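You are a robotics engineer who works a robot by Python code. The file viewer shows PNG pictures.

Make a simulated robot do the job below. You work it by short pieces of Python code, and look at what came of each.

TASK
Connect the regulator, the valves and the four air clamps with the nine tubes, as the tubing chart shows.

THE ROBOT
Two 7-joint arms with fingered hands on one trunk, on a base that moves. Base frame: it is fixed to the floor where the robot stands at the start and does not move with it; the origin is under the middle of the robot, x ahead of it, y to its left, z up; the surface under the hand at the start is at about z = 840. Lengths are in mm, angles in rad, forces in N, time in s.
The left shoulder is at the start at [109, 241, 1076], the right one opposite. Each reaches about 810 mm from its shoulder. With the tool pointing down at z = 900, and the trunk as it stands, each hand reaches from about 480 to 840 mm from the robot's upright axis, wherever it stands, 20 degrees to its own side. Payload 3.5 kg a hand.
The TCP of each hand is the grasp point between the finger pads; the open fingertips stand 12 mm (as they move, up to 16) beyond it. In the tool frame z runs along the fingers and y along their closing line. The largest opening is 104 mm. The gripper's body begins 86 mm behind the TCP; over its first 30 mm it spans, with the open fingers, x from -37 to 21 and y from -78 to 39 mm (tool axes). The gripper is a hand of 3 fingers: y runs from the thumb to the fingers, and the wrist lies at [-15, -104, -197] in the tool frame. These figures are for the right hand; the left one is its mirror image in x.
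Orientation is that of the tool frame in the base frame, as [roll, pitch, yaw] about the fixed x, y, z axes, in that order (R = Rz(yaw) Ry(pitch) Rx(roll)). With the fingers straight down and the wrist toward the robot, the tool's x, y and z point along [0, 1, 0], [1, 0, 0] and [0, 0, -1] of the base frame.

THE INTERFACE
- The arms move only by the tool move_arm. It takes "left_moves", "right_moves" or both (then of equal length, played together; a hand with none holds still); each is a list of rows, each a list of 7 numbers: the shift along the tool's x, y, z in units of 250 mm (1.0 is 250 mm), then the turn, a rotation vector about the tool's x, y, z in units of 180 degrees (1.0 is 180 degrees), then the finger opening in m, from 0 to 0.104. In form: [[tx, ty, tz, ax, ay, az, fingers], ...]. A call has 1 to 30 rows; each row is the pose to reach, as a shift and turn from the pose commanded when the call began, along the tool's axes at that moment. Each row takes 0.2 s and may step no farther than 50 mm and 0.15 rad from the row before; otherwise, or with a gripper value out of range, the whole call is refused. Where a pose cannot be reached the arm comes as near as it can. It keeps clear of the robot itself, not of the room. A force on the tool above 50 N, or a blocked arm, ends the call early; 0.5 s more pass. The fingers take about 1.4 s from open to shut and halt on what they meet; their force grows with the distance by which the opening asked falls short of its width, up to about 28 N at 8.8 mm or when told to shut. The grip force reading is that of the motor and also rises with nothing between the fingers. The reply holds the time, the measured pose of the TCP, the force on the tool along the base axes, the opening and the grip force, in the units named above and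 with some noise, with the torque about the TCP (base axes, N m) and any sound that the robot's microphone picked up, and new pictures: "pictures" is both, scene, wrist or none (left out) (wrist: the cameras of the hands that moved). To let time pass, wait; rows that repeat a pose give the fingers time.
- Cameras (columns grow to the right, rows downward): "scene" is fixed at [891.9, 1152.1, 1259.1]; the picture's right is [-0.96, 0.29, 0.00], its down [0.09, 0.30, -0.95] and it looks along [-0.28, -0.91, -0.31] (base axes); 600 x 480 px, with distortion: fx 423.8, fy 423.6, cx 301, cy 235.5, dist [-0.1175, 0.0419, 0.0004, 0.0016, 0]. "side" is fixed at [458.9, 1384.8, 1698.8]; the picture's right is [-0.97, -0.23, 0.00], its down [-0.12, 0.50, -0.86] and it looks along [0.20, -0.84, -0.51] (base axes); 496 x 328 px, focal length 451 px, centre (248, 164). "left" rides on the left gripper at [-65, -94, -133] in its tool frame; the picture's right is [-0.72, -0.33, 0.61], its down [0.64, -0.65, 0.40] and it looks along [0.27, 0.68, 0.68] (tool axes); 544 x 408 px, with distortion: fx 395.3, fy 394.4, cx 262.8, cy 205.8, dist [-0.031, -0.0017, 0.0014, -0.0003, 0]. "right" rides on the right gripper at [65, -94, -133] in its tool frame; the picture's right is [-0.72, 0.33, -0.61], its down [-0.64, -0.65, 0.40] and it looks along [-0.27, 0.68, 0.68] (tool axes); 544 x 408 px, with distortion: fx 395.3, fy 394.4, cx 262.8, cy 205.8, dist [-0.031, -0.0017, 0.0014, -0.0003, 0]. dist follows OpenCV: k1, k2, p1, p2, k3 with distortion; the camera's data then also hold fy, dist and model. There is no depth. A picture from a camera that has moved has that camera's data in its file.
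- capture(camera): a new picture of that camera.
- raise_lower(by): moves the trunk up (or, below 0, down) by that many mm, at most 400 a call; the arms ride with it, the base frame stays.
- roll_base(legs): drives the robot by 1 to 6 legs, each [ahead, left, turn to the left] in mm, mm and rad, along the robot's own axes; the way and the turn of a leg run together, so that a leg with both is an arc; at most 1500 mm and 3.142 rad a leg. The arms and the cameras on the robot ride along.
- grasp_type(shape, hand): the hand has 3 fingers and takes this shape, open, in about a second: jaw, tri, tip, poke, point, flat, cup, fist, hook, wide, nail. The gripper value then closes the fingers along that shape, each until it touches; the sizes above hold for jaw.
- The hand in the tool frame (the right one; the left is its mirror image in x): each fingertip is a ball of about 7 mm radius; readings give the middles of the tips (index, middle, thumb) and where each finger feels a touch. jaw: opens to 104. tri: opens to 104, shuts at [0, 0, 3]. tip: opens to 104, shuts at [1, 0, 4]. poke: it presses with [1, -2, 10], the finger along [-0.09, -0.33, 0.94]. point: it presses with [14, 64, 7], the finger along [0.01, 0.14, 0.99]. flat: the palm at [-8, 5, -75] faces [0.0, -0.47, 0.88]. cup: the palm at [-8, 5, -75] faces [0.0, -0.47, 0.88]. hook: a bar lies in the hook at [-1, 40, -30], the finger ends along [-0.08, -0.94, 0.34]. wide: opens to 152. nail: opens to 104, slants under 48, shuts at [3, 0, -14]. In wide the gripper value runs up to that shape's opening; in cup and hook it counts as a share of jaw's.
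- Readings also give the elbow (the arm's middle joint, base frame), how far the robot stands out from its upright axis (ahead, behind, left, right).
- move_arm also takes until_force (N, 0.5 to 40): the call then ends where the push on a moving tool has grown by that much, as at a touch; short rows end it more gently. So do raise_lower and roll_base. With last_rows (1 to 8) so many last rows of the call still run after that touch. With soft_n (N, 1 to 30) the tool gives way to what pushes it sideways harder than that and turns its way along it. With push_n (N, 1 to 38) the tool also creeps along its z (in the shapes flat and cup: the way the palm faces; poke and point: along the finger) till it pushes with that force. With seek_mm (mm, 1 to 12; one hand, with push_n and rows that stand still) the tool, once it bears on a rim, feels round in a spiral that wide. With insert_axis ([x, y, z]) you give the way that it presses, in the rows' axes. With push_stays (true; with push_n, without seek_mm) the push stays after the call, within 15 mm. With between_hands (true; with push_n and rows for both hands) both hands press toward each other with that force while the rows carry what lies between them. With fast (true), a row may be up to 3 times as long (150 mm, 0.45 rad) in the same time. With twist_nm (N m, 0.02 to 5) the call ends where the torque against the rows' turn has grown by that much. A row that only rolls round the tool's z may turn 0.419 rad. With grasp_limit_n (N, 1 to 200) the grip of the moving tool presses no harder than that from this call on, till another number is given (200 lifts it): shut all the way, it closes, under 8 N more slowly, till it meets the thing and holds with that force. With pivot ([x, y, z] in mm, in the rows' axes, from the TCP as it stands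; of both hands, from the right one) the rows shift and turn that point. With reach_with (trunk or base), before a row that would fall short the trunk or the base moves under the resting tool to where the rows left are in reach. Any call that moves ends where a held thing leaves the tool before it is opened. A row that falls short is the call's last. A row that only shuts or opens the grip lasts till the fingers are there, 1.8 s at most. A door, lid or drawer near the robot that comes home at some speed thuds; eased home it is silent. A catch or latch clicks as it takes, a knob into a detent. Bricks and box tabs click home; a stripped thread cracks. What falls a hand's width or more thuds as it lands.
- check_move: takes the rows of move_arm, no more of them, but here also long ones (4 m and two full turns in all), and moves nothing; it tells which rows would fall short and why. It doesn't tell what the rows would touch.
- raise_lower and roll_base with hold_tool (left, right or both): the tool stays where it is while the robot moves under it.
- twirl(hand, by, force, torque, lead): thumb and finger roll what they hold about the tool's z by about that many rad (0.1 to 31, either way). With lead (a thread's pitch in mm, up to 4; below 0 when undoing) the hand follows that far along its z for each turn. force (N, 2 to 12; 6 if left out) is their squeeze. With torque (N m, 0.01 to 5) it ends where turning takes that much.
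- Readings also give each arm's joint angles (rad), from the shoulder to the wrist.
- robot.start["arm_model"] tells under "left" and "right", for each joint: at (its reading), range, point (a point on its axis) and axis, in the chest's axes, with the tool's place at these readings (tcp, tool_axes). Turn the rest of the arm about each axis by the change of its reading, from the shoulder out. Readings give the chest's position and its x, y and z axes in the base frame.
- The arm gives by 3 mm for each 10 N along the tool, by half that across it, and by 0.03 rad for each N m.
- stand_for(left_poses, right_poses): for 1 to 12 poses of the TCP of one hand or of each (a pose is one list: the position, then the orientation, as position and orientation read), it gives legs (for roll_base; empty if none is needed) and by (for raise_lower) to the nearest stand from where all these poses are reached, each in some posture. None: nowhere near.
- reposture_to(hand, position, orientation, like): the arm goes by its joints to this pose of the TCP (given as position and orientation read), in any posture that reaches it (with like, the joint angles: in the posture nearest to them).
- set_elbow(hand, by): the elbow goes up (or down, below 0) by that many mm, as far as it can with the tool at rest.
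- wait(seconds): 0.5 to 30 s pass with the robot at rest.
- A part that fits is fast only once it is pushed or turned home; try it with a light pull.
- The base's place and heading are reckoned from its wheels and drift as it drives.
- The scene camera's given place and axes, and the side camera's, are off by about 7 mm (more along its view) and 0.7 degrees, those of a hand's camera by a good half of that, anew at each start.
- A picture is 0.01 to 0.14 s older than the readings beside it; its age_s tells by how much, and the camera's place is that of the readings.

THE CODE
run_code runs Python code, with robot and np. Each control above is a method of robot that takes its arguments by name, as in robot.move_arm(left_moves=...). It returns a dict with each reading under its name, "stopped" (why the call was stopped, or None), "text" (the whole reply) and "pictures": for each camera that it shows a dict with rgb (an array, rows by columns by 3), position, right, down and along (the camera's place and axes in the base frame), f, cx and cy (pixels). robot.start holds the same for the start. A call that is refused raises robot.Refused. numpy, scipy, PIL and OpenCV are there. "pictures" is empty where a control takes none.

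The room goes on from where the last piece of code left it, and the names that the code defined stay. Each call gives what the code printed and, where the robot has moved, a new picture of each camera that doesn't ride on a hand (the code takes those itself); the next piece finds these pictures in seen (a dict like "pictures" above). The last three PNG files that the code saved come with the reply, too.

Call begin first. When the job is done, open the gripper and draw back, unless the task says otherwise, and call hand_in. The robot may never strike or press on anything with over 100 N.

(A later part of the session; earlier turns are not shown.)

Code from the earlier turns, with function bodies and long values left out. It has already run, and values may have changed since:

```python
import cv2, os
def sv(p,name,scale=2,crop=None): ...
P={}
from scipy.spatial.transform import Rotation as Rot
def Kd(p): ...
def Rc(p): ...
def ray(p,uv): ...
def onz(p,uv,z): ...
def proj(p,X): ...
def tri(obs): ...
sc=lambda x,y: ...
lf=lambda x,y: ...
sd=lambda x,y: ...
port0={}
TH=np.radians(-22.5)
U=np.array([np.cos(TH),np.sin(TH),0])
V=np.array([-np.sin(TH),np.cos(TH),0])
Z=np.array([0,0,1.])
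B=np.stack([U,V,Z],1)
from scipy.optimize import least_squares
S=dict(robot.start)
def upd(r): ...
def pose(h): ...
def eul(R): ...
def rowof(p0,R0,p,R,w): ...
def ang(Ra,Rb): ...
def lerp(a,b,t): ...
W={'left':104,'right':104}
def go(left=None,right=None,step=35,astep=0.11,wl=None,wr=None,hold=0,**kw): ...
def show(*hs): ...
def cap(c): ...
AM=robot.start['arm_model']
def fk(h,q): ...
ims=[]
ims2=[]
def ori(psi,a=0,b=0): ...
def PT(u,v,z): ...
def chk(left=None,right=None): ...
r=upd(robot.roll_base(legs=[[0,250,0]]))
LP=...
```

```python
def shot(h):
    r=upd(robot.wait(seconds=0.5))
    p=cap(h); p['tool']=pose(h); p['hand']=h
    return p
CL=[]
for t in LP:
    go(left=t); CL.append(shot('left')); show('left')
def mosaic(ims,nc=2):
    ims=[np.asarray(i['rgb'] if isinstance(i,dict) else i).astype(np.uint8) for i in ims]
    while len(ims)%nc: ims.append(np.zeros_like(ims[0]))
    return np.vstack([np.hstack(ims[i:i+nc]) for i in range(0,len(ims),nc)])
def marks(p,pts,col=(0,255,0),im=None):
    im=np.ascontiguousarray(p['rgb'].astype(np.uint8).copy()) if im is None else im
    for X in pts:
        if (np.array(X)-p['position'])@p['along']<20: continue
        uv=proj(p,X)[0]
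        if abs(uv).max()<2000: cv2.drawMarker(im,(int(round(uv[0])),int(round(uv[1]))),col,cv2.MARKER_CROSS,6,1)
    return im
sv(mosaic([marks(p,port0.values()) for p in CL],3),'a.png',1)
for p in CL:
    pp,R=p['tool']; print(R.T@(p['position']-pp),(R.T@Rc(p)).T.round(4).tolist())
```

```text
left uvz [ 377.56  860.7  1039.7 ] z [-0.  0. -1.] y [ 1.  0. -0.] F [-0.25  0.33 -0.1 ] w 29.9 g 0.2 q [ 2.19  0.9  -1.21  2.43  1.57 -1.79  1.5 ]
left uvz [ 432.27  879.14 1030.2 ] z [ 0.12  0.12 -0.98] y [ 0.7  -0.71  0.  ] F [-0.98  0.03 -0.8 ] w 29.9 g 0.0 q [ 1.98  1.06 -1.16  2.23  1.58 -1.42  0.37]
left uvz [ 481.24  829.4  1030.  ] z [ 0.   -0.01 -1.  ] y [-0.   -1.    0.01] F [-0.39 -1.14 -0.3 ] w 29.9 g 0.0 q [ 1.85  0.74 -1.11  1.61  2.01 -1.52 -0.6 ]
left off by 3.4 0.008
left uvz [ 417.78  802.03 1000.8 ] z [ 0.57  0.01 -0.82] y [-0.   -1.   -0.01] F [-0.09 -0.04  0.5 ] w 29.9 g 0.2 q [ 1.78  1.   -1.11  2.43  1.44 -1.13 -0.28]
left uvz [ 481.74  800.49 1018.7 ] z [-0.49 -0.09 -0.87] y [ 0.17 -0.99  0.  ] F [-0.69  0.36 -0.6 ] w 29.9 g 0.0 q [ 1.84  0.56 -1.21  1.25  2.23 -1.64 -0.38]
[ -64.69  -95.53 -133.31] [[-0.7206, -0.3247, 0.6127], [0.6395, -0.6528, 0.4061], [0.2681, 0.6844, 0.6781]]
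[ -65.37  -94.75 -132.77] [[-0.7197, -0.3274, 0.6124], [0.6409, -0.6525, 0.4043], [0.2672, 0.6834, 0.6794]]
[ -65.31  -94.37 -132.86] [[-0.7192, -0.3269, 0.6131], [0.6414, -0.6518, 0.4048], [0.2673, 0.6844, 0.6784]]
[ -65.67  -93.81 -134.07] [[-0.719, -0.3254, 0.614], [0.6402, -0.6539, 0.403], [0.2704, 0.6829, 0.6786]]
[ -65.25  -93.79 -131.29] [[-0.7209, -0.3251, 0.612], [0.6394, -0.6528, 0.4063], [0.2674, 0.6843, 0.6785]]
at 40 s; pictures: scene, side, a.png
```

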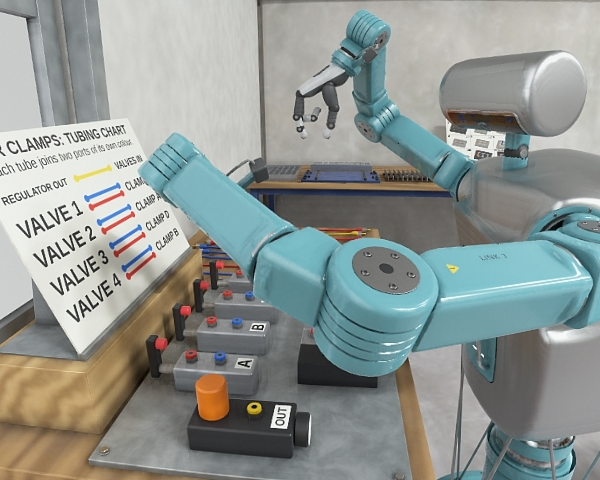

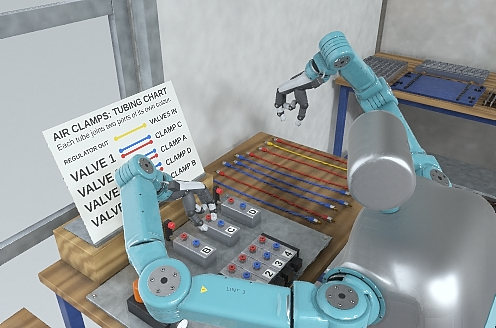

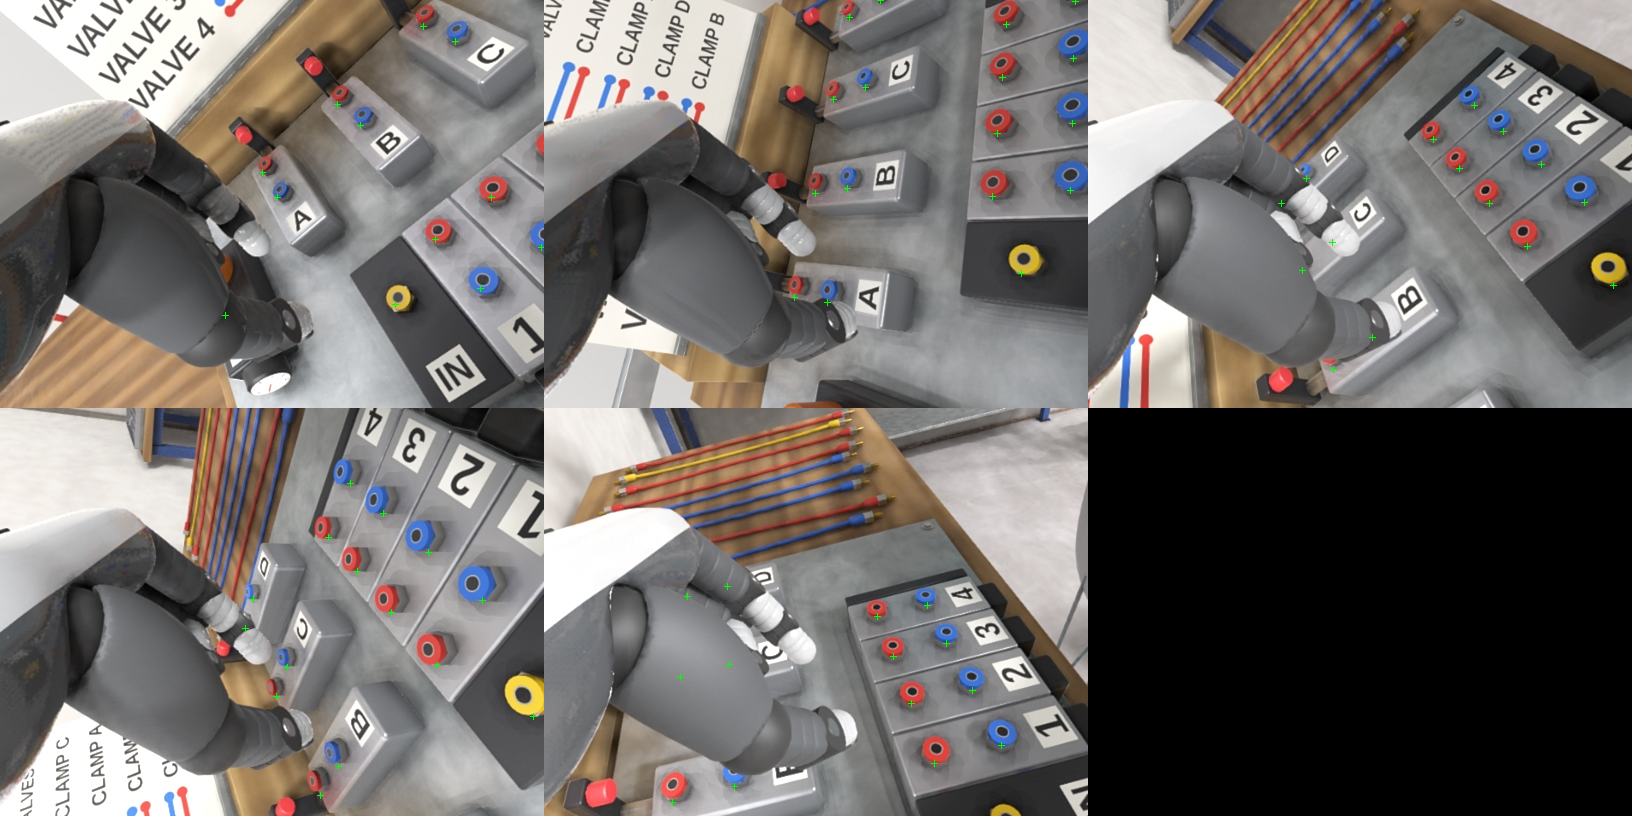

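```python
go(left=(PT(380,900,1060),ori(-60,20)))
a=[cap('left') for i in range(4)]
for p in a: print(p['position'],p['along'].round(4).tolist())
for i in range(4):
    upd(robot.wait(seconds=0.5)); print(S['left_position'],S['left_orientation'],S['left_joint angles'],S['chest position'],S['robot x, y, heading'])
from scipy import ndimage as ndi
def chroma(im,c):
    f=im.astype(float); r,g,b=f[...,0],f[...,1],f[...,2]
    if c=='r': return r-np.maximum(g,b)-0.8*np.abs(g-b)
    if c=='b': return b-r
    return np.minimum(r,g)-b-1.2*np.abs(r-g)
def find_ports(p,up=3):
    im=cv2.resize(p['rgb'].astype(np.uint8),None,fx=up,fy=up,interpolation=cv2.INTER_CUBIC)
    out=[]
    gray=im.astype(float).max(2)
    for c,thr in (('r',50),('b',50),('y',45)):
        m=chroma(im,c)>thr
        f=ndi.binary_fill_holes(m); holes=f&~m
        L,n=ndi.label(holes)
        for i,s in enumerate(ndi.find_objects(L)):
            hm=L[s]==i+1; A=hm.sum()/up**2
            if A<8 or A>2500: continue
            g=gray[s][hm]
            if np.percentile(g,15)>105: continue
            yy,xx=np.nonzero(hm); C=np.cov(np.stack([xx,yy])); ar=4*np.pi*np.sqrt(max(np.linalg.det(C),1e-9))
            if hm.sum()/ar<0.9: continue
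            # dark core
            lo=np.percentile(g,10); hi=np.percentile(g,90)
            dm=(gray[s]<(lo+hi)/2)&hm
            L2,n2=ndi.label(dm); 
            if n2==0: continue
            dm=L2==(np.argmax(np.bincount(L2.ravel())[1:])+1)
            y2,x2=np.nonzero(dm)
            uv=((np.array([xx.mean()+s[1].start,yy.mean()+s[0].start])+.5)/up-.5)
            uv2=((np.array([x2.mean()+s[1].start,y2.mean()+s[0].start])+.5)/up-.5)
            out.append((c,uv2,A,uv))
    return out
def pcol(k): return 'y' if k in('IN','OUT') else k[-1]
def match_ports(p,ports,z=903,tol=18):
    res={}
    for c,uv,A,_ in find_ports(p):
        o,v=ray(p,uv)
        if v[2]>-0.15: continue
        X=onz(p,uv,z)
        k=min((k for k in ports if pcol(k)==c),key=lambda k:np.linalg.norm((ports[k]-X)[:2]))
        if np.linalg.norm((ports[k]-X)[:2])<tol: res[k]=uv
    return res
for p in CL:
    p['m']=match_ports(p,port0,900); print({k:(B.T@onz(p,uv,900))[:2].round(1).tolist() for k,uv in p['m'].items()})
    print([np.round(a[1]-a[3],1).tolist() for a in find_ports(p)])
```

```text
[ 573.   763.4 1162. ] [0.5721, -0.6136, -0.5442]
[ 573.   763.4 1162. ] [0.5721, -0.6136, -0.5442]
[ 573.   763.4 1162. ] [0.5721, -0.6136, -0.5442]
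[ 573.   763.4 1162. ] [0.5721, -0.6136, -0.5442]
[693.2, 684.1, 1059.5] [3.141, -0.34, 0.133] [2.072, 1.211, -1.058, 2.382, 1.768, -1.414, 0.115] [316.7, 608.8, 1081.6] [231.4, 639.4, -0.393]
[693.2, 684.0, 1059.5] [3.141, -0.34, 0.133] [2.072, 1.211, -1.058, 2.382, 1.768, -1.414, 0.113] [316.7, 608.8, 1081.6] [231.4, 639.4, -0.393]
[693.2, 684.0, 1059.5] [3.141, -0.34, 0.133] [2.072, 1.211, -1.058, 2.382, 1.768, -1.414, 0.113] [316.7, 608.8, 1081.6] [231.4, 639.4, -0.393]
[693.2, 684.0, 1059.5] [3.141, -0.34, 0.133] [2.072, 1.211, -1.058, 2.382, 1.768, -1.414, 0.113] [316.7, 608.8, 1081.6] [231.4, 639.4, -0.393]
{'Cr': [610.7, 666.1], 'Br': [608.7, 774.1], 'Ar': [606.3, 881.7], '2r': [423.2, 746.4], '1r': [422.5, 792.5], 'Cb': [564.6, 665.6], 'Bb': [562.7, 773.5], 'Ab': [560.6, 880.9], '1b': [376.5, 792.0], 'IN': [399.3, 843.4]}
[[0.1, 0.1], [-0.0, 0.1], [-0.0, 0.2], [-0.0, -0.0], [0.0, -0.0], [-0.0, 0.0], [-0.1, -0.0], [-0.1, -0.0], [0.0, 0.0], [0.1, -0.1]]
{'4r': [420.3, 649.8], '3r': [419.7, 696.0], 'Cr': [604.7, 662.1], '2r': [419.2, 742.3], '1r': [418.6, 788.3], 'Br': [602.9, 769.7], 'Ar': [601.1, 876.6], '3b': [373.7, 695.5], 'Cb': [558.8, 661.6], '2b': [373.2, 741.7], '1b': [372.8, 787.9], 'Bb': [557.2, 769.2], 'Ab': [555.7, 876.2], 'IN': [395.6, 839.2]}
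[[0.0, 0.1], [-0.0, 0.1], [0.0, -0.0], [-0.0, -0.0], [-0.0, -0.0], [-0.0, -0.0], [0.1, 0.1], [-0.0, -0.0], [0.0, -0.1], [0.1, -0.1], [0.0, -0.1], [-0.1, 0.0], [0.0, -0.0], [0.0, -0.0], [0.1, 0.1]]
{'4r': [415.6, 649.5], '3r': [415.2, 695.6], '2r': [414.8, 741.6], '1r': [414.5, 787.6], '4b': [369.5, 648.6], '3b': [369.2, 694.8], '2b': [368.8, 740.9], '1b': [368.4, 787.0], 'IN': [391.5, 838.5]}
[[-0.1, -0.0], [0.1, 0.0], [0.1, -0.1], [-0.0, -0.0], [-0.1, 0.0], [-0.0, 0.0], [-0.0, 0.0], [-0.1, -0.0], [-0.1, -0.1]]
{'4r': [416.6, 649.5], '3r': [416.2, 695.8], '2r': [415.6, 742.3], '1r': [415.1, 788.7], '4b': [370.6, 648.4], '3b': [370.1, 695.1], '2b': [369.6, 741.6], '1b': [369.2, 788.0], 'Bb': [553.8, 769.7], 'IN': [392.1, 839.8]}
[[0.1, 0.1], [-0.0, 0.0], [-0.0, -0.0], [0.0, 0.1], [-0.0, 0.0], [-0.0, 0.0], [-0.0, 0.0], [-0.1, -0.0], [-0.0, -0.0], [-0.0, 0.0]]
{'4r': [416.3, 651.7], '3r': [415.9, 697.5], '2r': [415.4, 743.5], '1r': [414.9, 789.5], 'Br': [599.2, 771.5], '4b': [370.3, 650.8], '3b': [369.8, 696.7], '2b': [369.3, 742.8], '1b': [368.8, 788.8]}
[[0.1, 0.1], [-0.0, -0.1], [0.1, -0.1], [-0.0, 0.0], [0.0, -0.1], [-0.1, -0.0], [0.0, 0.0], [0.0, 0.0], [-0.0, -0.0]]
at 45 s; pictures: scene, side
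```

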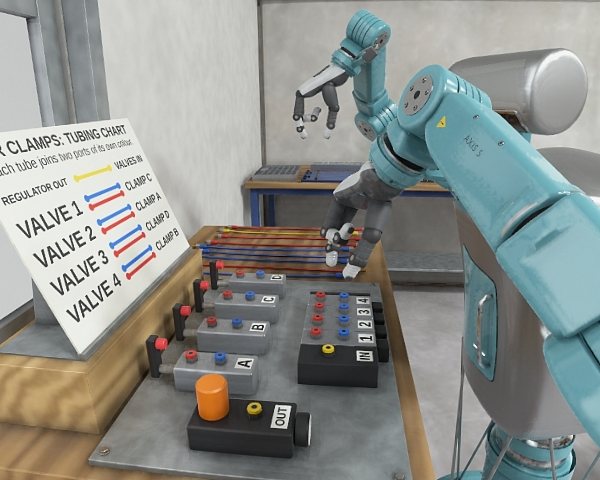

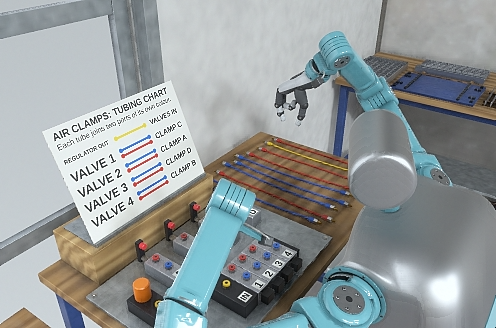

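```python
CL.append(shot('left'))
for t in [(PT(400,830,990),ori(-100,45)),(PT(400,1000,1020),ori(-70,10)),(PT(380,1020,1060),ori(-10,0))]:
    print(chk(left=t)[:60]); go(left=t); CL.append(shot('left'))
RP=[(PT(420,520,1060),ori(0)),(PT(430,560,1030),ori(45,-10)),(PT(480,640,1030),ori(90,0)),(PT(420,650,1000),ori(90,-35)),(PT(480,660,1020),ori(80,25)),(PT(520,600,1010),ori(20,35)),(PT(400,600,1040),ori(10,0,-20))]
print(chk(right=RP))
```

```text
left hand would fall short: row 1 (row 1: joint 4 at its end
left off by 45.0 0.361
every row is in reach
left fingertips at the last pose, as n
every row is in reach
left fingertips at the last pose, as n
right hand would fall short: row 7 (row 7: joint 4 at its end (1 is at the shoulder); short by 8.0 mm and 0.052 rad; the last pose is in reach with the trunk moved by -50.0 mm; with reach_with the robot looks for a place from which the rows are in reach)
right fingertips at the last pose, as now bent (base frame): [[621.0, 395.0, 1044.0], [579.0, 395.0, 1083.0], [580.0, 404.0, 1030.0]]
at 52 s; pictures: scene, side
```

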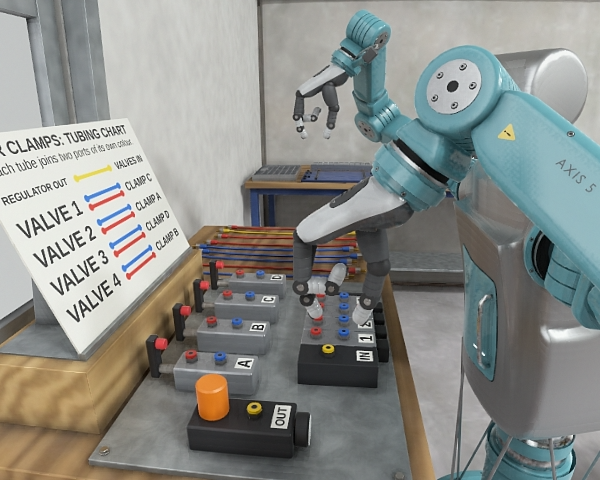

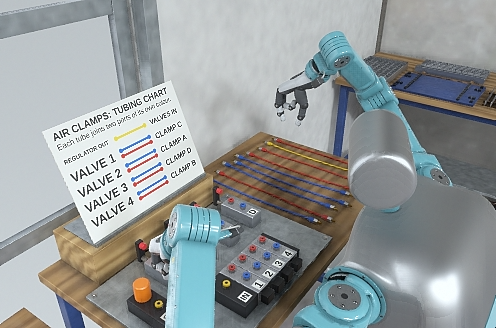

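```python
CR=[]
for t in RP[:6]+[(PT(440,600,1040),ori(10,0,-10))]:
    go(right=t); CR.append(shot('right'))
port1={k:v+B@np.array([0,-9,2.]) for k,v in port0.items()}
for p in CL+CR:
    p['m']=match_ports(p,port1,900); print(p['hand'],list(p['m']))
# nominal camera in tool
CT={}
for h,C in (('left',CL),('right',CR)):
    t=np.mean([p['tool'][1].T@(p['position']-p['tool'][0]) for p in C],0)
    Rm=Rot.from_matrix([p['tool'][1].T@Rc(p) for p in C]).mean().as_matrix()
    CT[h]=(t,Rm); print(h,t,Rm.T.round(4).tolist())
names=list(port0)
def corr(p,x):
    q=dict(p); R=Rc(p)
    R=Rot.from_matrix(R).as_matrix()
    q['position']=p['position']+R@x[:3]
    R2=R@Rot.from_rotvec(x[3:6]/1000).as_matrix()
    q['right'],q['down'],q['along']=R2.T
    return q
def res(x):
    out=[]
    Pp={k:x[12+3*i:15+3*i] for i,k in enumerate(names)}
    for p in CL+CR:
        q=corr(p,x[:6] if p['hand']=='left' else x[6:12])
        ks=list(p['m'])
        if ks: out+=list((proj(q,[Pp[k] for k in ks])-np.array([p['m'][k] for k in ks])).ravel())
    out+=list(x[:12]/100)
    out+=list(np.concatenate([(Pp[k]-port1[k])/200 for k in names]))
    return np.array(out)
x0=np.concatenate([np.zeros(12)]+[port1[k] for k in names])
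sol=least_squares(res,x0,loss='soft_l1',f_scale=0.5)
print('rms',np.sqrt(np.mean(sol.fun[:-66]**2)),sol.x[:6],sol.x[6:12])
for i,k in enumerate(names): print(k,B.T@sol.x[12+3*i:15+3*i],sum(k in p['m'] for p in CL+CR))
sv(mosaic(CR[:6],3),'a.png',1)
```

```text
right off by 3.2 0.005
left ['Cr', 'Br', 'Ar', '2r', '1r', 'Cb', 'Bb', 'Ab', '1b', 'IN']
left ['Dr', '4r', '3r', 'Cr', '2r', '1r', 'Br', 'Ar', '3b', 'Cb', '2b', '1b', 'Bb', 'Ab', 'IN']
left ['4r', '3r', '2r', '1r', '4b', '3b', '2b', '1b', 'IN']
left ['4r', '3r', '2r', '1r', '4b', '3b', '2b', '1b', 'Bb', 'IN']
left ['4r', '3r', '2r', '1r', 'Br', '4b', '3b', '2b', '1b']
left ['4r', '3r', '2r', '1r', 'Br', '4b', '3b', '2b', 'Cb', '1b', 'Bb', 'IN']
left ['4r', '3r', '2r', '1r', '4b', '3b', '2b', '1b', 'Ab', 'IN']
left ['4r', '3r', '2r', '1r', '2b', '1b', 'Bb', 'IN']
left ['Br', 'Ar', 'Bb', 'Ab', 'OUT']
right ['Cr', 'Dr', 'Cb', 'Db']
right ['2r', 'Br', '3r', '4r', 'Cr', 'Dr', 'Bb', 'Cb', 'Db']
right ['1r', '2r', '3r', '4r', 'Cr', '1b', '2b', '3b', '4b', 'IN']
right ['3r', '4r', '4b', 'Cb']
right ['1r', '2r', '3r', '4r', '1b', '2b', '3b', '4b', 'Cb', 'IN']
right ['Br', 'Cr', 'Bb', 'Cb']
right ['Ar', 'Br', 'Cr', 'Dr', '4r', 'Bb', 'Cb', 'Db']
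left [ -65.51  -94.49 -132.81] [[-0.7195, -0.3255, 0.6134], [0.6402, -0.6533, 0.4042], [0.2691, 0.6836, 0.6785]]
right [  64.76  -94.22 -132.41] [[-0.7195, 0.3261, -0.6132], [-0.6406, -0.6527, 0.4044], [-0.2683, 0.6838, 0.6786]]
rms 0.6194181380048247 [1.94 4.75 0.6  2.35 0.18 7.72] [-2.99  1.61 -2.1   2.96 -1.53  1.37]
Ar [596.94 880.4  902.02] 4
Ab [553.24 880.29 900.16] 4
Br [597.43 775.37 901.82] 8
Bb [552.45 774.98 902.  ] 9
Cr [598.04 669.98 902.22] 7
Cb [553.22 669.94 902.27] 9
Dr [598.31 564.87 902.55] 4
Db [553.18 564.73 902.83] 3
1r [416.14 794.61 901.87] 10
1b [371.08 794.4  901.9 ] 10
2r [416.41 749.36 901.65] 11
2b [371.22 749.26 901.84] 9
3r [416.49 704.23 901.71] 11
3b [371.4  704.04 901.67] 8
4r [416.7  659.17 901.69] 12
4b [371.57 658.88 901.65] 8
IN [393.94 844.57 901.92] 9
OUT [480.41 985.5  898.71] 1
at 69 s; pictures: scene, side, a.png
```

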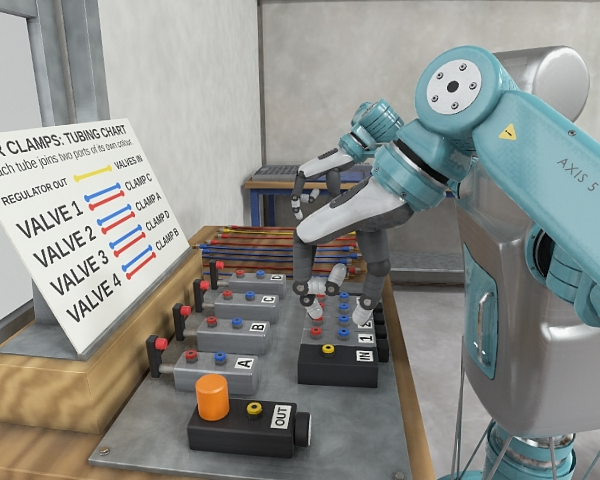

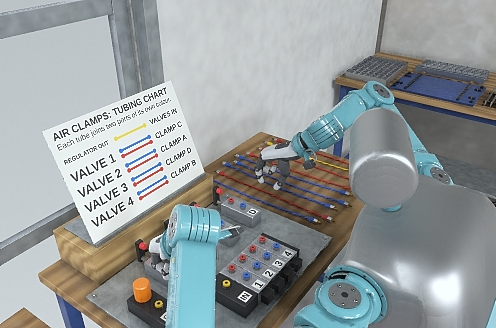

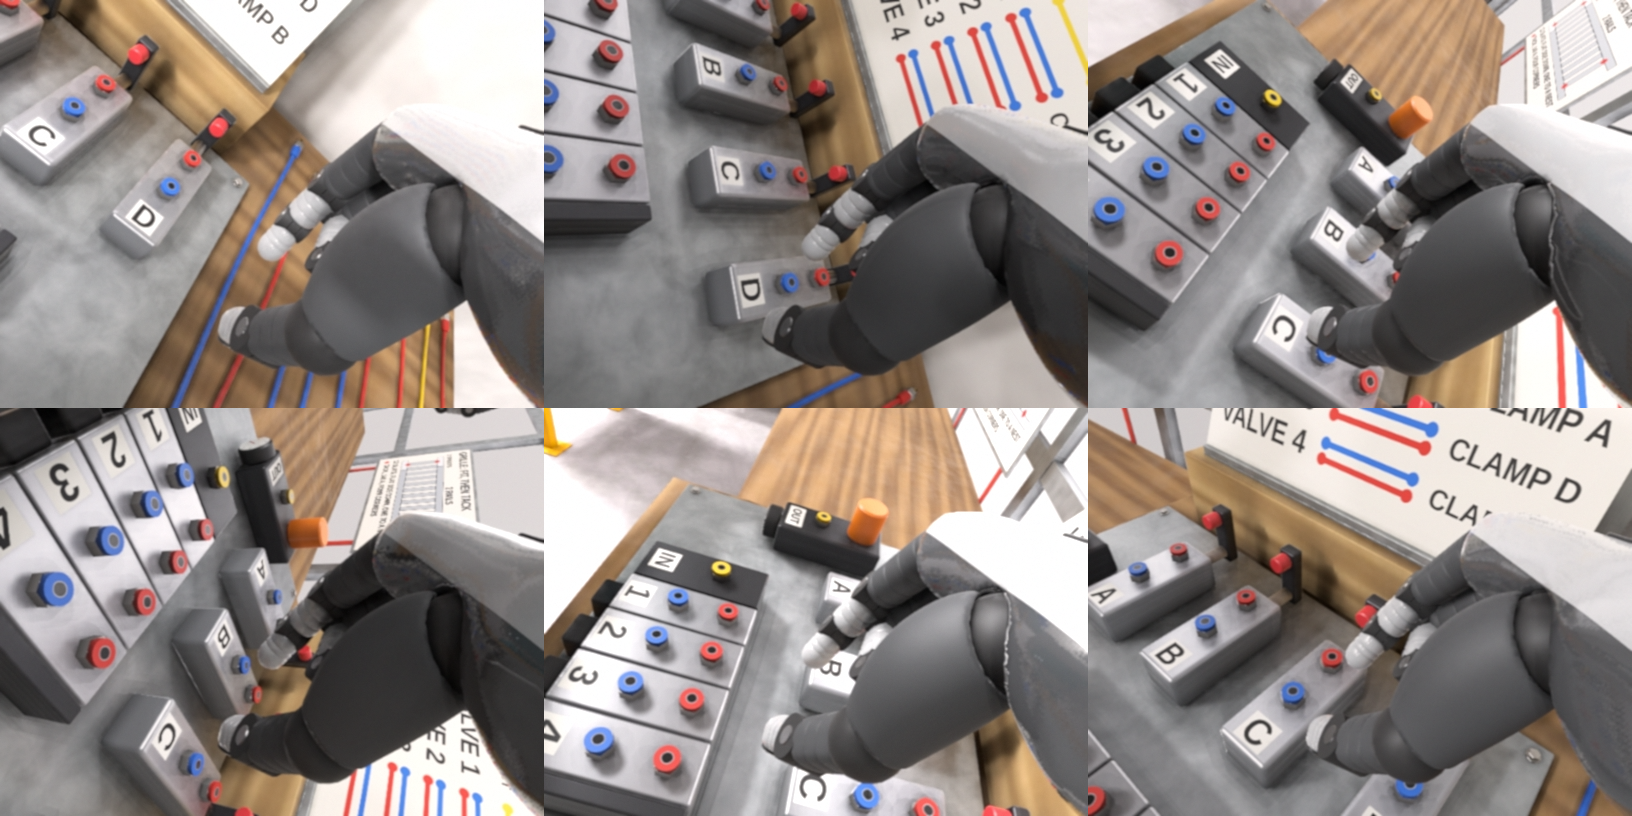

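```python
def model(x):
    du,dv,z,th,cu,cv,ou,ov,iu,iv=x
    L={}
    for i,k in enumerate('1234'):
        L[k+'r']=(45,-45*i);L[k+'b']=(0,-45*i)
    for i,k in enumerate('ABCD'):
        L[k+'r']=(cu+45,cv-105*i);L[k+'b']=(cu,cv-105*i)
    L['IN']=(iu,iv);L['OUT']=(ou,ov)
    c,s=np.cos(th/1000),np.sin(th/1000)
    return {k:PT(du+c*a-s*b,dv+s*a+c*b,z) for k,(a,b) in L.items()}
m0=np.array([371,794.4,902,3,181.6,85,110,190,23,50])
ALL=CL+CR
def viatool(p):
    q=dict(p);pp,R=p['tool'];t,Rm=CT[p['hand']]
    q['position']=pp+R@t;q['right'],q['down'],q['along']=(R@Rm).T;return q
for nm,ff in (('cam',lambda p:p),('tool',viatool)):
    Q=[ff(p) for p in ALL]
    def res2(x):
        M=model(x[12:22]);out=[];pr=[]
        for j,p in enumerate(Q):
            d=x[22+6*j:28+6*j]
            q=corr(p,(x[:6] if p['hand']=='left' else x[6:12])+d)
            ks=list(p['m'])
            out+=list((proj(q,[M[k] for k in ks])-np.array([p['m'][k] for k in ks])).ravel()/0.15)
            pr+=list(d[:3]/0.5)+list(d[3:]/1.0)
        return np.array(out+pr+list(x[:3]/4)+list(x[6:9]/4)+list(x[3:6]/7)+list(x[9:12]/7))
    s2=least_squares(res2,np.concatenate([sol.x[:12],m0,np.zeros(6*len(Q))]),loss='soft_l1',f_scale=2)
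    D=s2.x[22:].reshape(-1,6)
    print(nm,'cost',s2.cost,'view noise',D.std(0),'\n',s2.x[:6],s2.x[6:12],s2.x[12:22])
    if nm=='cam': s2c=s2; print(D)
```

```text
cam cost 43.6146189733406 view noise [0.34 0.38 0.51 0.53 0.54 0.57] 
 [ 2.58  3.69  0.86 -1.03 -1.46  8.21] [-2.68  2.19 -0.32  4.01 -4.16  2.13] [371.26 794.22 901.64   5.69 181.07  84.94 108.09 190.16  23.01  50.04]
[[ 0.25  0.09  0.51  0.46  0.68  1.12]
 [-0.47 -0.01 -0.09 -0.45 -0.76 -0.51]
 [ 0.34  0.25 -0.73 -0.85 -0.17 -0.56]
 [ 0.38  0.56  0.67  0.03  0.27  0.08]
 [-0.37 -0.09 -0.34  0.01 -0.52  0.29]
 [ 0.53 -0.63  0.46  0.24  0.67  0.16]
 [-0.74 -0.31  0.83  0.16 -0.34 -0.26]
 [-0.01  0.32 -0.59 -0.52 -0.26 -0.26]
 [ 0.04 -0.15 -0.65  0.9   0.41  0.2 ]
 [-0.03  0.8   0.3  -0.84  0.03 -0.19]
 [ 0.06 -0.42 -0.88  0.65  0.78  1.14]
 [ 0.3  -0.52  0.04  0.46  0.34 -0.53]
 [ 0.05 -0.11 -0.11 -0.31 -0.3   0.58]
 [-0.18  0.33  0.4  -0.65 -0.1  -0.06]
 [ 0.13 -0.12 -0.25  0.26  0.28  0.18]
 [-0.39  0.18  0.31  0.47 -1.24 -1.03]]
tool cost 44.930837772613344 view noise [0.41 0.26 0.46 0.59 0.65 0.56] 
 [ 1.93  4.12  1.26 -0.45 -1.3   8.59] [-2.33  2.05  0.    3.82 -3.65  2.44] [372.15 794.41 901.8    5.   181.04  84.96 108.   190.46  23.02  50.03]
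at 69 s; pictures: none, as the robot has not moved
```

```python
XC={'left':(s2.x[:6]+s2c.x[:6])/2,'right':(s2.x[6:12]+s2c.x[6:12])/2}
MX=(s2.x[12:22]+s2c.x[12:22])/2
PORT=model(MX)
def cal(p):
    a=viatool(p); q=dict(p)
    q['position']=(a['position']+p['position'])/2
    R=Rot.from_matrix([Rc(a),Rc(p)]).mean().as_matrix(); q['right'],q['down'],q['along']=R.T
    t,Rm=CT[p['hand']]; Rt=R@Rm.T; q['tool']=(q['position']-Rt@t,Rt)
    return corr(q,XC[p['hand']])
def look(h): return cal(shot(h))
for i in range(3):
    r=upd(robot.raise_lower(by=60)); print(B.T@np.array(S['chest position']),(B.T@np.array(S['chest axes']).T).T.tolist(),S['trunk travel left (down, up)'],B.T@np.array(S['robot x, y, heading'][:2]+[0]))
show()
```

```text
[  38.32  683.06 1141.9 ] [[0.9827321912314404, 0.003328711079629676, -0.1851], [-0.003354041082896617, 1.0000399744052306, 0.0], [0.1850708212611981, 0.0005666724853599113, 0.9827]] [-235.0, 519.0] [-30.81 679.32   0.  ]
[  19.96  682.71 1200.2 ] [[0.9911630385685968, 0.00335722734804129, -0.1326], [-0.003315772739660112, 0.9999475864519795, 0.0], [0.1326089952870989, 0.0004841166658788002, 0.9912]] [-295.0, 459.0] [-30.81 679.32   0.  ]
[   3.36  682.54 1261.  ] [[0.9961399829396422, 0.0033622000251492374, -0.088], [-0.003354041082896617, 1.0000399744052306, 0.0], [0.08798542058741274, 0.0002928550086413334, 0.9961]] [-355.0, 399.0] [-30.81 679.32   0.  ]
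left uvz [ 379.63 1021.65 1239.5 ] z [-0.01  0.   -1.  ] y [ 0.98 -0.18 -0.01] F [0.37 0.15 0.  ] w 29.9 g 0.0 q [ 1.26  1.16 -0.37  2.1   1.44 -1.85  0.55]
right uvz [ 441.74  599.15 1218.7 ] z [ 0.17  0.03 -0.98] y [0.97 0.17 0.17] F [0.49 0.64 0.3 ] w 30.7 g 0.1 q [ 1.41  0.38 -0.78  2.11  0.8  -2.    0.99]
at 74 s; pictures: scene, side
```

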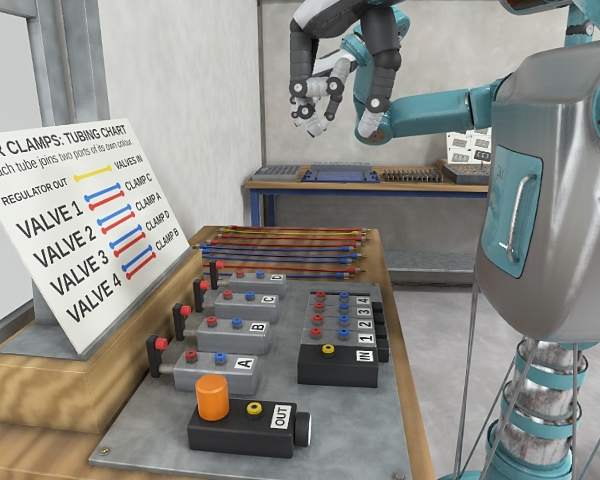

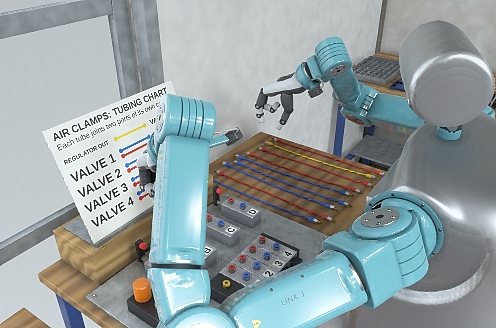

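```python
def skew(a): return np.array([[0,-a[2],a[1]],[a[2],0,-a[0]],[-a[1],a[0],0]])
_AM={h:dict(ax=[np.array(a)/np.linalg.norm(a) for a in AM[h]['axis']],pt=np.array(AM[h]['point']),at=np.array(AM[h]['at']),rg=np.array(AM[h]['range']),tcp=np.array(AM[h]['tcp']),R=Rot.from_matrix(np.array(AM[h]['tool_axes']).T).as_matrix()) for h in AM}
for h in _AM: _AM[h]['K']=[skew(a) for a in _AM[h]['ax']]
def fkJ(h,q):
    m=_AM[h];R=np.eye(3);t=np.zeros(3);ax=[];pt=[]
    for i in range(7):
        c=m['pt'][i];ax.append(R@m['ax'][i]);pt.append(R@c+t)
        d=q[i]-m['at'][i];K=m['K'][i];Ri=np.eye(3)+np.sin(d)*K+(1-np.cos(d))*K@K
        t=t+R@(c-Ri@c);R=R@Ri
    p=R@m['tcp']+t;ax=np.array(ax);pt=np.array(pt)
    return p,R@m['R'],np.vstack([np.cross(ax,p-pt).T,ax.T*200]),pt
def chest(u,v,hd,z):
    off=np.interp(z,[1082,1142,1200,1261],[90,69,51,34]);s=np.interp(z,[1082,1142,1200,1261],[.249,.185,.133,.088])
    Rz=B@Rot.from_euler('z',hd,degrees=True).as_matrix()
    return PT(u,v,z)+Rz[:,0]*off,Rz@Rot.from_euler('y',np.arcsin(s)).as_matrix()
def ik(h,ch,T,q0,it=60):
    c,C=ch;p=C.T@(T[0]-c);R=C.T@T[1];q=np.array(q0,float);rg=_AM[h]['rg'];mid=rg.mean(1);hw=(rg[:,1]-rg[:,0])/2
    for k in range(it):
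        pp,RR,J,pt=fkJ(h,q)
        e=np.r_[p-pp,Rot.from_matrix(R@RR.T).as_rotvec()*200]
        n=np.linalg.norm(e)
        if n>80:e*=80/n
        Ji=J.T@np.linalg.inv(J@J.T+np.eye(6)*100)
        g=-0.15*((q-mid)/hw)**3
        q=np.clip(q+Ji@e+(np.eye(7)-Ji@J)@g*(k<it-8),rg[:,0],rg[:,1])
    marg=np.minimum(q-rg[:,0],rg[:,1]-q)
    return n,q,marg.min(),int(marg.argmin())+1,B.T@(c+C@pt[3]),B.T@(c+C@pt[5])
QL=[1.85,0.74,-1.11,1.61,2.01,-1.52,-0.6]; QR=S['right_joint angles']
def rep(h,ch,T,nm=''):
    n,q,m,j,e,w=ik(h,ch,T,QL)
    print(f'  {nm} {h} err {n:.0f} marg {m:.2f} j{j} q',q,'elb',e.round(),'wr',w.round())
for (u,dv,hd,z) in [(-30,0,20,1142),(-30,-100,25,1142),(-30,-150,25,1100),(0,-100,25,1142),(0,-200,35,1142)]:
    print('pick',u,dv,hd,z); ch=chest(u,400+dv,hd,z)
    rep('left',ch,(PT(345,400,848),ori(-90,-45)))
    rep('right',ch,(PT(790,400,848),ori(90,-45)))
for (u,v,hd,z) in [(-30,680,20,1200),(-60,680,20,1142),(-30,640,25,1200),(-60,720,0,1200)]:
    print('ins',u,v,hd,z); ch=chest(u,v,hd,z)
    for pv in (659,794): rep('left',ch,(PT(371,pv,920),ori(-90,45)),str(pv))
    for pv in (565,880): rep('right',ch,(PT(598,pv,920),ori(0,45)),str(pv))
```

```text
pick -30 0 20 1142
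   left err 0 marg 0.07 j2 q [ 1.26 -0.33 -1.15  0.63  1.79 -1.71 -0.73] elb [ 247.  627. 1016.] wr [495. 504. 977.]
   right err 0 marg 0.82 j4 q [ 1.21  0.48 -0.79  0.86  1.28 -0.68 -1.51] elb [ 409.  175. 1011.] wr [661. 295. 998.]
pick -30 -100 25 1142
   left err 0 marg 0.15 j2 q [ 1.3  -0.25 -1.16  0.58  1.8  -1.85 -0.87] elb [ 228.  575. 1023.] wr [495. 504. 977.]
   right err 0 marg 0.77 j4 q [ 1.26  0.41 -0.9   0.8   1.15 -0.6  -1.28] elb [ 430.  139. 1019.] wr [661. 295. 998.]
pick -30 -150 25 1100
   left err 0 marg 0.16 j6 q [ 1.4  -0.03 -1.23  0.91  1.99 -1.85 -0.72] elb [231. 598. 987.] wr [495. 504. 977.]
   right err 0 marg 0.77 j2 q [ 1.39  0.36 -0.96  0.86  1.02 -0.67 -1.07] elb [449. 113. 995.] wr [661. 295. 998.]
pick 0 -100 25 1142
   left err 0 marg 0.26 j6 q [ 1.25 -0.08 -1.25  0.94  1.92 -1.75 -0.71] elb [ 242.  620. 1003.] wr [495. 504. 977.]
   right err 0 marg 0.92 j2 q [ 1.22  0.52 -0.99  1.06  1.   -0.61 -0.99] elb [ 456.  105. 1011.] wr [661. 295. 998.]
pick 0 -200 35 1142
   left err 6 marg 0.00 j2 q [ 1.39 -0.4  -1.06  0.2   1.58 -2.01 -1.22] elb [ 224.  479. 1055.] wr [492. 508. 978.]
   right err 0 marg 0.96 j2 q [ 1.22  0.55 -0.99  1.06  0.81 -0.61 -0.74] elb [ 486.   78. 1014.] wr [661. 295. 998.]
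ins -30 680 20 1200
  659 left err 0 marg 0.49 j4 q [ 1.01  0.15 -1.43  2.03  0.4  -1.04 -0.39] elb [ 169. 1026. 1006.] wr [ 242.  763. 1070.]
  794 left err 0 marg 0.32 j4 q [ 0.95  0.57 -1.25  2.19  0.68 -0.88 -0.67] elb [  96. 1132. 1021.] wr [ 242.  898. 1070.]
  565 right err 0 marg 0.72 j4 q [ 0.77  1.29 -0.96  1.79  1.15 -0.37  1.18] elb [ 288.  239. 1121.] wr [ 493.  415. 1049.]
  880 right err 0 marg 0.69 j2 q [ 0.93  0.29 -0.84  1.43  0.38 -0.9   1.47] elb [ 352.  493. 1004.] wr [ 493.  730. 1049.]
ins -60 680 20 1142
  659 left err 0 marg 0.48 j4 q [ 1.31  0.1  -1.45  2.04  0.56 -1.08 -0.26] elb [ 198. 1033. 1010.] wr [ 242.  763. 1070.]
  794 left err 0 marg 0.30 j4 q [ 1.21  0.54 -1.26  2.22  0.81 -0.95 -0.57] elb [ 119. 1141. 1004.] wr [ 242.  898. 1070.]
  565 right err 0 marg 0.70 j4 q [ 0.96  1.33 -0.93  1.81  1.33 -0.5   1.08] elb [ 277.  241. 1083.] wr [ 493.  415. 1049.]
  880 right err 0 marg 0.75 j2 q [ 1.13  0.35 -0.89  1.48  0.51 -0.98  1.5 ] elb [365. 490. 982.] wr [ 493.  730. 1049.]
ins -30 640 25 1200
  659 left err 0 marg 0.49 j4 q [ 1.02  0.19 -1.41  2.02  0.52 -0.97 -0.52] elb [ 134. 1014. 1010.] wr [ 242.  763. 1070.]
  794 left err 0 marg 0.40 j4 q [ 0.99  0.59 -1.24  2.12  0.88 -0.81 -0.87] elb [  59. 1106. 1029.] wr [ 242.  898. 1070.]
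  565 right err 0 marg 0.63 j4 q [ 0.62  1.33 -0.83  1.88  0.86 -0.39  1.5 ] elb [ 312.  216. 1125.] wr [ 493.  415. 1049.]
  880 right err 0 marg 0.69 j2 q [ 0.91  0.29 -0.79  1.43  0.31 -0.93  1.52] elb [ 364.  486. 1001.] wr [ 493.  730. 1049.]
ins -60 720 0 1200
  659 left err 0 marg 0.37 j4 q [ 0.97  0.34 -1.36  2.14  0.24 -1.18 -0.18] elb [ 234. 1036. 1006.] wr [ 242.  763. 1070.]
  794 left err 0 marg 0.14 j4 q [ 0.83  0.83 -1.16  2.37  0.42 -0.95 -0.35] elb [ 163. 1164. 1033.] wr [ 242.  898. 1070.]
  565 right err 0 marg 0.99 j2 q [ 1.02  0.58 -0.82  1.22  1.38 -0.76  0.48] elb [ 227.  331. 1045.] wr [ 493.  415. 1049.]
  880 right err 0 marg 0.25 j2 q [ 1.24 -0.16 -1.11  0.71  0.85 -0.56  1.07] elb [ 279.  552. 1077.] wr [ 493.  730. 1049.]
at 74 s; pictures: none, as the robot has not moved
```

```python
out=[]
for u in (-30,0,25):
  for dv in (-60,0,60,120):
    for hd in (0,-8,-15):
      for z in (1100,1142):
        ch=chest(u,200+dv,hd,z)
        a=ik('right',ch,(PT(345,200,848),ori(90,45)),QL,40); b=ik('left',ch,(PT(785,200,848),ori(-90,45)),QL,40)
        out.append((min(a[2],b[2])-(a[0]>1)-(b[0]>1),u,dv,hd,z,round(a[2],2),a[3],round(b[2],2),b[3],a[4].round(),b[4].round()))
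for o in sorted(out,key=lambda o:-o[0])[:25]: print(o)
# bench leg
for uv in [(372,215),(357,214),(352,325),(364,260)]:
    o,v=ray(P['side'],uv); o=B.T@o; v=B.T@v
    print([ (o+v*(uu-o[0])/v[0]).round() for uu in (270,290,310)])
```

```text
(np.float64(0.6474183299109609), 25, -60, 0, 1100, np.float64(0.67), 2, np.float64(0.65), 2, array([ 379., -156.,  935.]), array([407., 430., 987.]))
(np.float64(0.591030425327473), 25, 0, -8, 1100, np.float64(0.59), 6, np.float64(0.8), 2, array([ 341., -136.,  942.]), array([437., 478., 985.]))
(np.float64(0.5721392539160923), 25, 0, -8, 1142, np.float64(0.57), 6, np.float64(0.71), 2, array([ 320., -123.,  970.]), array([ 421.,  455., 1013.]))
(np.float64(0.5444982969375172), 25, 60, -8, 1100, np.float64(0.54), 6, np.float64(0.63), 2, array([ 323., -124.,  947.]), array([445., 488., 992.]))
(np.float64(0.5414882660863958), 0, 0, -8, 1100, np.float64(0.54), 6, np.float64(0.71), 2, array([ 324., -124.,  948.]), array([418., 452., 991.]))
(np.float64(0.5286576197122166), 25, 60, -8, 1142, np.float64(0.53), 6, np.float64(0.53), 2, array([ 305., -110.,  975.]), array([ 426.,  461., 1024.]))
(np.float64(0.5285090724567705), 25, -60, 0, 1142, np.float64(0.64), 2, np.float64(0.53), 2, array([ 356., -147.,  962.]), array([ 393.,  396., 1022.]))
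(np.float64(0.5214305293503336), 0, 0, -8, 1142, np.float64(0.52), 6, np.float64(0.58), 2, array([ 304., -109.,  976.]), array([ 402.,  419., 1025.]))
(np.float64(0.5199921765140504), 0, -60, 0, 1100, np.float64(0.64), 2, np.float64(0.52), 2, array([ 359., -147.,  940.]), array([ 391.,  394., 1002.]))
(np.float64(0.4998531039688616), 25, 0, 0, 1100, np.float64(0.66), 6, np.float64(0.5), 2, array([ 364., -149.,  939.]), array([414., 445., 996.]))
(np.float64(0.4957149488914512), 0, 60, -8, 1100, np.float64(0.5), 6, np.float64(0.53), 2, array([ 308., -111.,  952.]), array([ 423.,  458., 1002.]))
(np.float64(0.48452291560568694), 25, 60, -15, 1100, np.float64(0.48), 6, np.float64(0.87), 2, array([ 305., -109.,  952.]), array([466., 509., 985.]))
(np.float64(0.4783787254617389), -30, 0, -8, 1100, np.float64(0.48), 6, np.float64(0.55), 2, array([ 302., -106.,  956.]), array([ 396.,  406., 1009.]))
(np.float64(0.47283932311169197), 25, -60, -8, 1100, np.float64(0.47), 2, np.float64(0.93), 2, array([ 353., -143.,  942.]), array([424., 460., 981.]))
(np.float64(0.4701300646659068), 25, 0, -15, 1100, np.float64(0.47), 2, np.float64(1.03), 2, array([ 320., -121.,  949.]), array([453., 497., 984.]))
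(np.float64(0.4640780083037528), 25, 60, -15, 1142, np.float64(0.46), 6, np.float64(0.8), 2, array([288., -92., 979.]), array([ 448.,  491., 1014.]))
(np.float64(0.4421337625639662), 25, -60, -8, 1142, np.float64(0.44), 2, np.float64(0.84), 2, array([ 330., -131.,  970.]), array([ 410.,  437., 1007.]))
(np.float64(0.4363140494598118), 25, 0, -15, 1142, np.float64(0.44), 2, np.float64(0.95), 2, array([ 300., -105.,  977.]), array([ 439.,  480., 1011.]))
(np.float64(0.434145783774776), 0, 60, -15, 1100, np.float64(0.43), 6, np.float64(0.8), 2, array([290., -94., 958.]), array([445., 488., 990.]))
(np.float64(0.43127674374550234), 25, 120, -8, 1100, np.float64(0.49), 6, np.float64(0.43), 2, array([ 301., -105.,  958.]), array([ 444.,  487., 1005.]))
(np.float64(0.4304701621066193), 0, -60, -8, 1100, np.float64(0.43), 2, np.float64(0.84), 2, array([ 333., -131.,  949.]), array([409., 434., 984.]))
(np.float64(0.42656811017253515), 25, 120, -15, 1100, np.float64(0.43), 6, np.float64(0.7), 2, array([287., -90., 959.]), array([471., 514., 991.]))
(np.float64(0.4162321315413134), 0, 0, -15, 1100, np.float64(0.42), 2, np.float64(0.96), 2, array([ 302., -106.,  956.]), array([435., 476., 986.]))
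(np.float64(0.41155175135135047), 0, 60, -15, 1142, np.float64(0.41), 6, np.float64(0.7), 2, array([273., -75., 986.]), array([ 427.,  463., 1020.]))
(np.float64(0.4093095742504942), 25, 120, -15, 1142, np.float64(0.41), 6, np.float64(0.61), 2, array([272., -73., 987.]), array([ 450.,  492., 1022.]))
[array([270., 236., 785.]), array([290., 171., 736.]), array([310., 106., 687.])]
[array([270., 382., 878.]), array([290., 325., 834.]), array([310., 268., 791.])]
[array([270., 245., 252.]), array([290., 181., 175.]), array([310., 117.,  98.])]
[array([270., 237., 586.]), array([290., 172., 527.]), array([310., 108., 467.])]
at 74 s; pictures: none, as the robot has not moved
```

```python
def base():
    x,y,h=S['robot x, y, heading']; b=B.T@np.array([x,y,0]); return b[0],b[1],np.degrees(h-TH)
def drive(u,v,hd,**kw):
    for it in range(1):
        u0,v0,h0=base(); d=Rot.from_euler('z',-h0,degrees=True).apply([u-u0,v-v0,0])
        legs=[]
        if np.hypot(d[0],d[1])>3: legs.append([float(d[0]),float(d[1]),0.])
        if abs(hd-h0)>0.7: legs.append([0.,0.,float(np.radians(hd-h0))])
        if not legs: return
        r=upd(robot.roll_base(legs=legs,**kw))
        if r['stopped']: print('DRIVE STOPPED',r['stopped'])
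    print('base',np.round(base(),1))
def trunk(z,**kw):
    r=upd(robot.raise_lower(by=float(z-S['chest position'][2]),**kw))
    if r['stopped']: print('TRUNK STOPPED',r['stopped'])
drive(0,165,-8); trunk(1142); show()
TL=(PT(790,165,950),ori(-90,25)); TR=(PT(360,160,950),ori(90,0))
print(chk(left=TL,right=TR))
```

```text
base [  4.2 177.1  -7.4]
left uvz [ 455.31  456.38 1122.5 ] z [ 0.  0. -1.] y [ 0.95 -0.31  0.  ] F [-0.37 -0.15 -0.5 ] w 29.9 g 0.0 q [ 1.29  1.25 -0.27  2.2   1.54 -1.84  0.6 ]
right uvz [ 457.68   28.63 1100.9 ] z [ 0.17  0.01 -0.99] y [0.98 0.04 0.17] F [ 0.32  0.78 -0.2 ] w 30.7 g 0.0 q [ 1.61  0.44 -0.87  2.22  0.95 -2.01  1.17]
left hand would fall short: row 1 (row 1: the arm is stretched; short by 34.0 mm and 0.087 rad; the last pose is in reach with the trunk moved by -100.0 mm; with reach_with the robot looks for a place from which the rows are in reach)
left fingertips at the last pose, as now bent (base frame): [[784.0, -171.0, 943.0], [782.0, -142.0, 993.0], [801.0, -129.0, 944.0]]
right fingertips at the last pose, as now bent (base frame): [[403.0, 31.0, 945.0], [402.0, 3.0, 996.0], [386.0, -11.0, 946.0]]
at 80 s; pictures: scene, side
```

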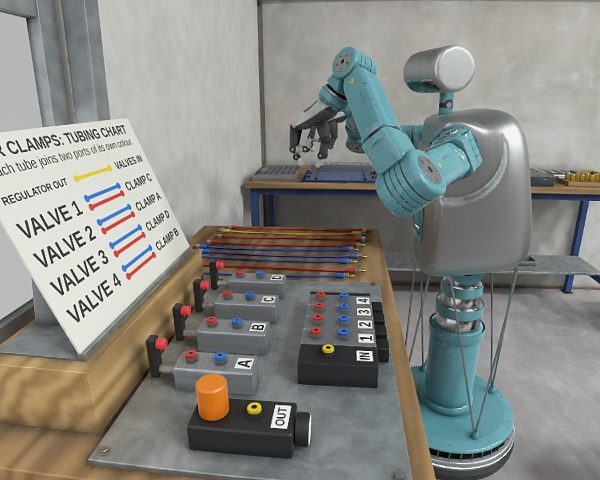

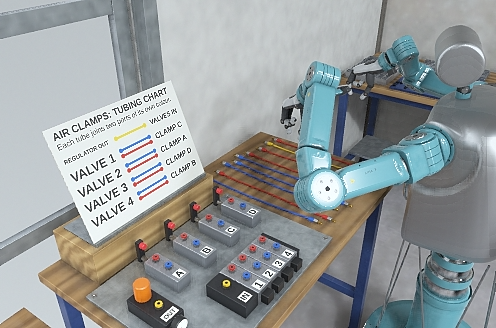

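```python
TL=(PT(765,170,920),ori(-90,45)); TR=(PT(375,150,920),ori(90,10))
print(chk(left=TL,right=TR)[:200])
go(left=(PT(700,220,1020),ori(-75,35)),right=(PT(400,100,1020),ori(70,0)))
go(left=TL,right=TR); show()
pl=look('left');pr=look('right')
sv(pl,'a.png',2);sv(pr,'b.png',2)
print(B.T@np.array(S['left_elbow']),B.T@np.array(S['right_elbow']))
```

```text
every row is in reach
left fingertips at the last pose, as now bent (base frame): [[764.0, -157.0, 914.0], [747.0, -122.0, 957.0], [781.0, -115.0, 915.0]]
right fingertips at the last pose, as now ben
left off by 3.2 0.005
right off by 3.2 0.006
left off by 3.4 0.007
right off by 3.9 0.007
left uvz [763.13 167.92 921.9 ] z [ 0.7  -0.   -0.71] y [ 0.   -1.    0.01] F [-0.13  0.05 -0.6 ] w 29.9 g 0.0 q [ 1.34  0.29 -0.93  1.03  1.11 -0.8  -1.21]
right uvz [374.39 147.39 922.8 ] z [-0.17 -0.   -0.98] y [ 0.    1.   -0.01] F [-0.26  0.11 -0.4 ] w 30.7 g 0.1 q [ 1.26  0.36 -1.08  1.91  1.54 -1.41 -0.24]
[ 406.    426.21 1033.2 ] [ 311.02 -191.13 1010.8 ]
at 85 s; pictures: scene, side, a.png, b.png
```

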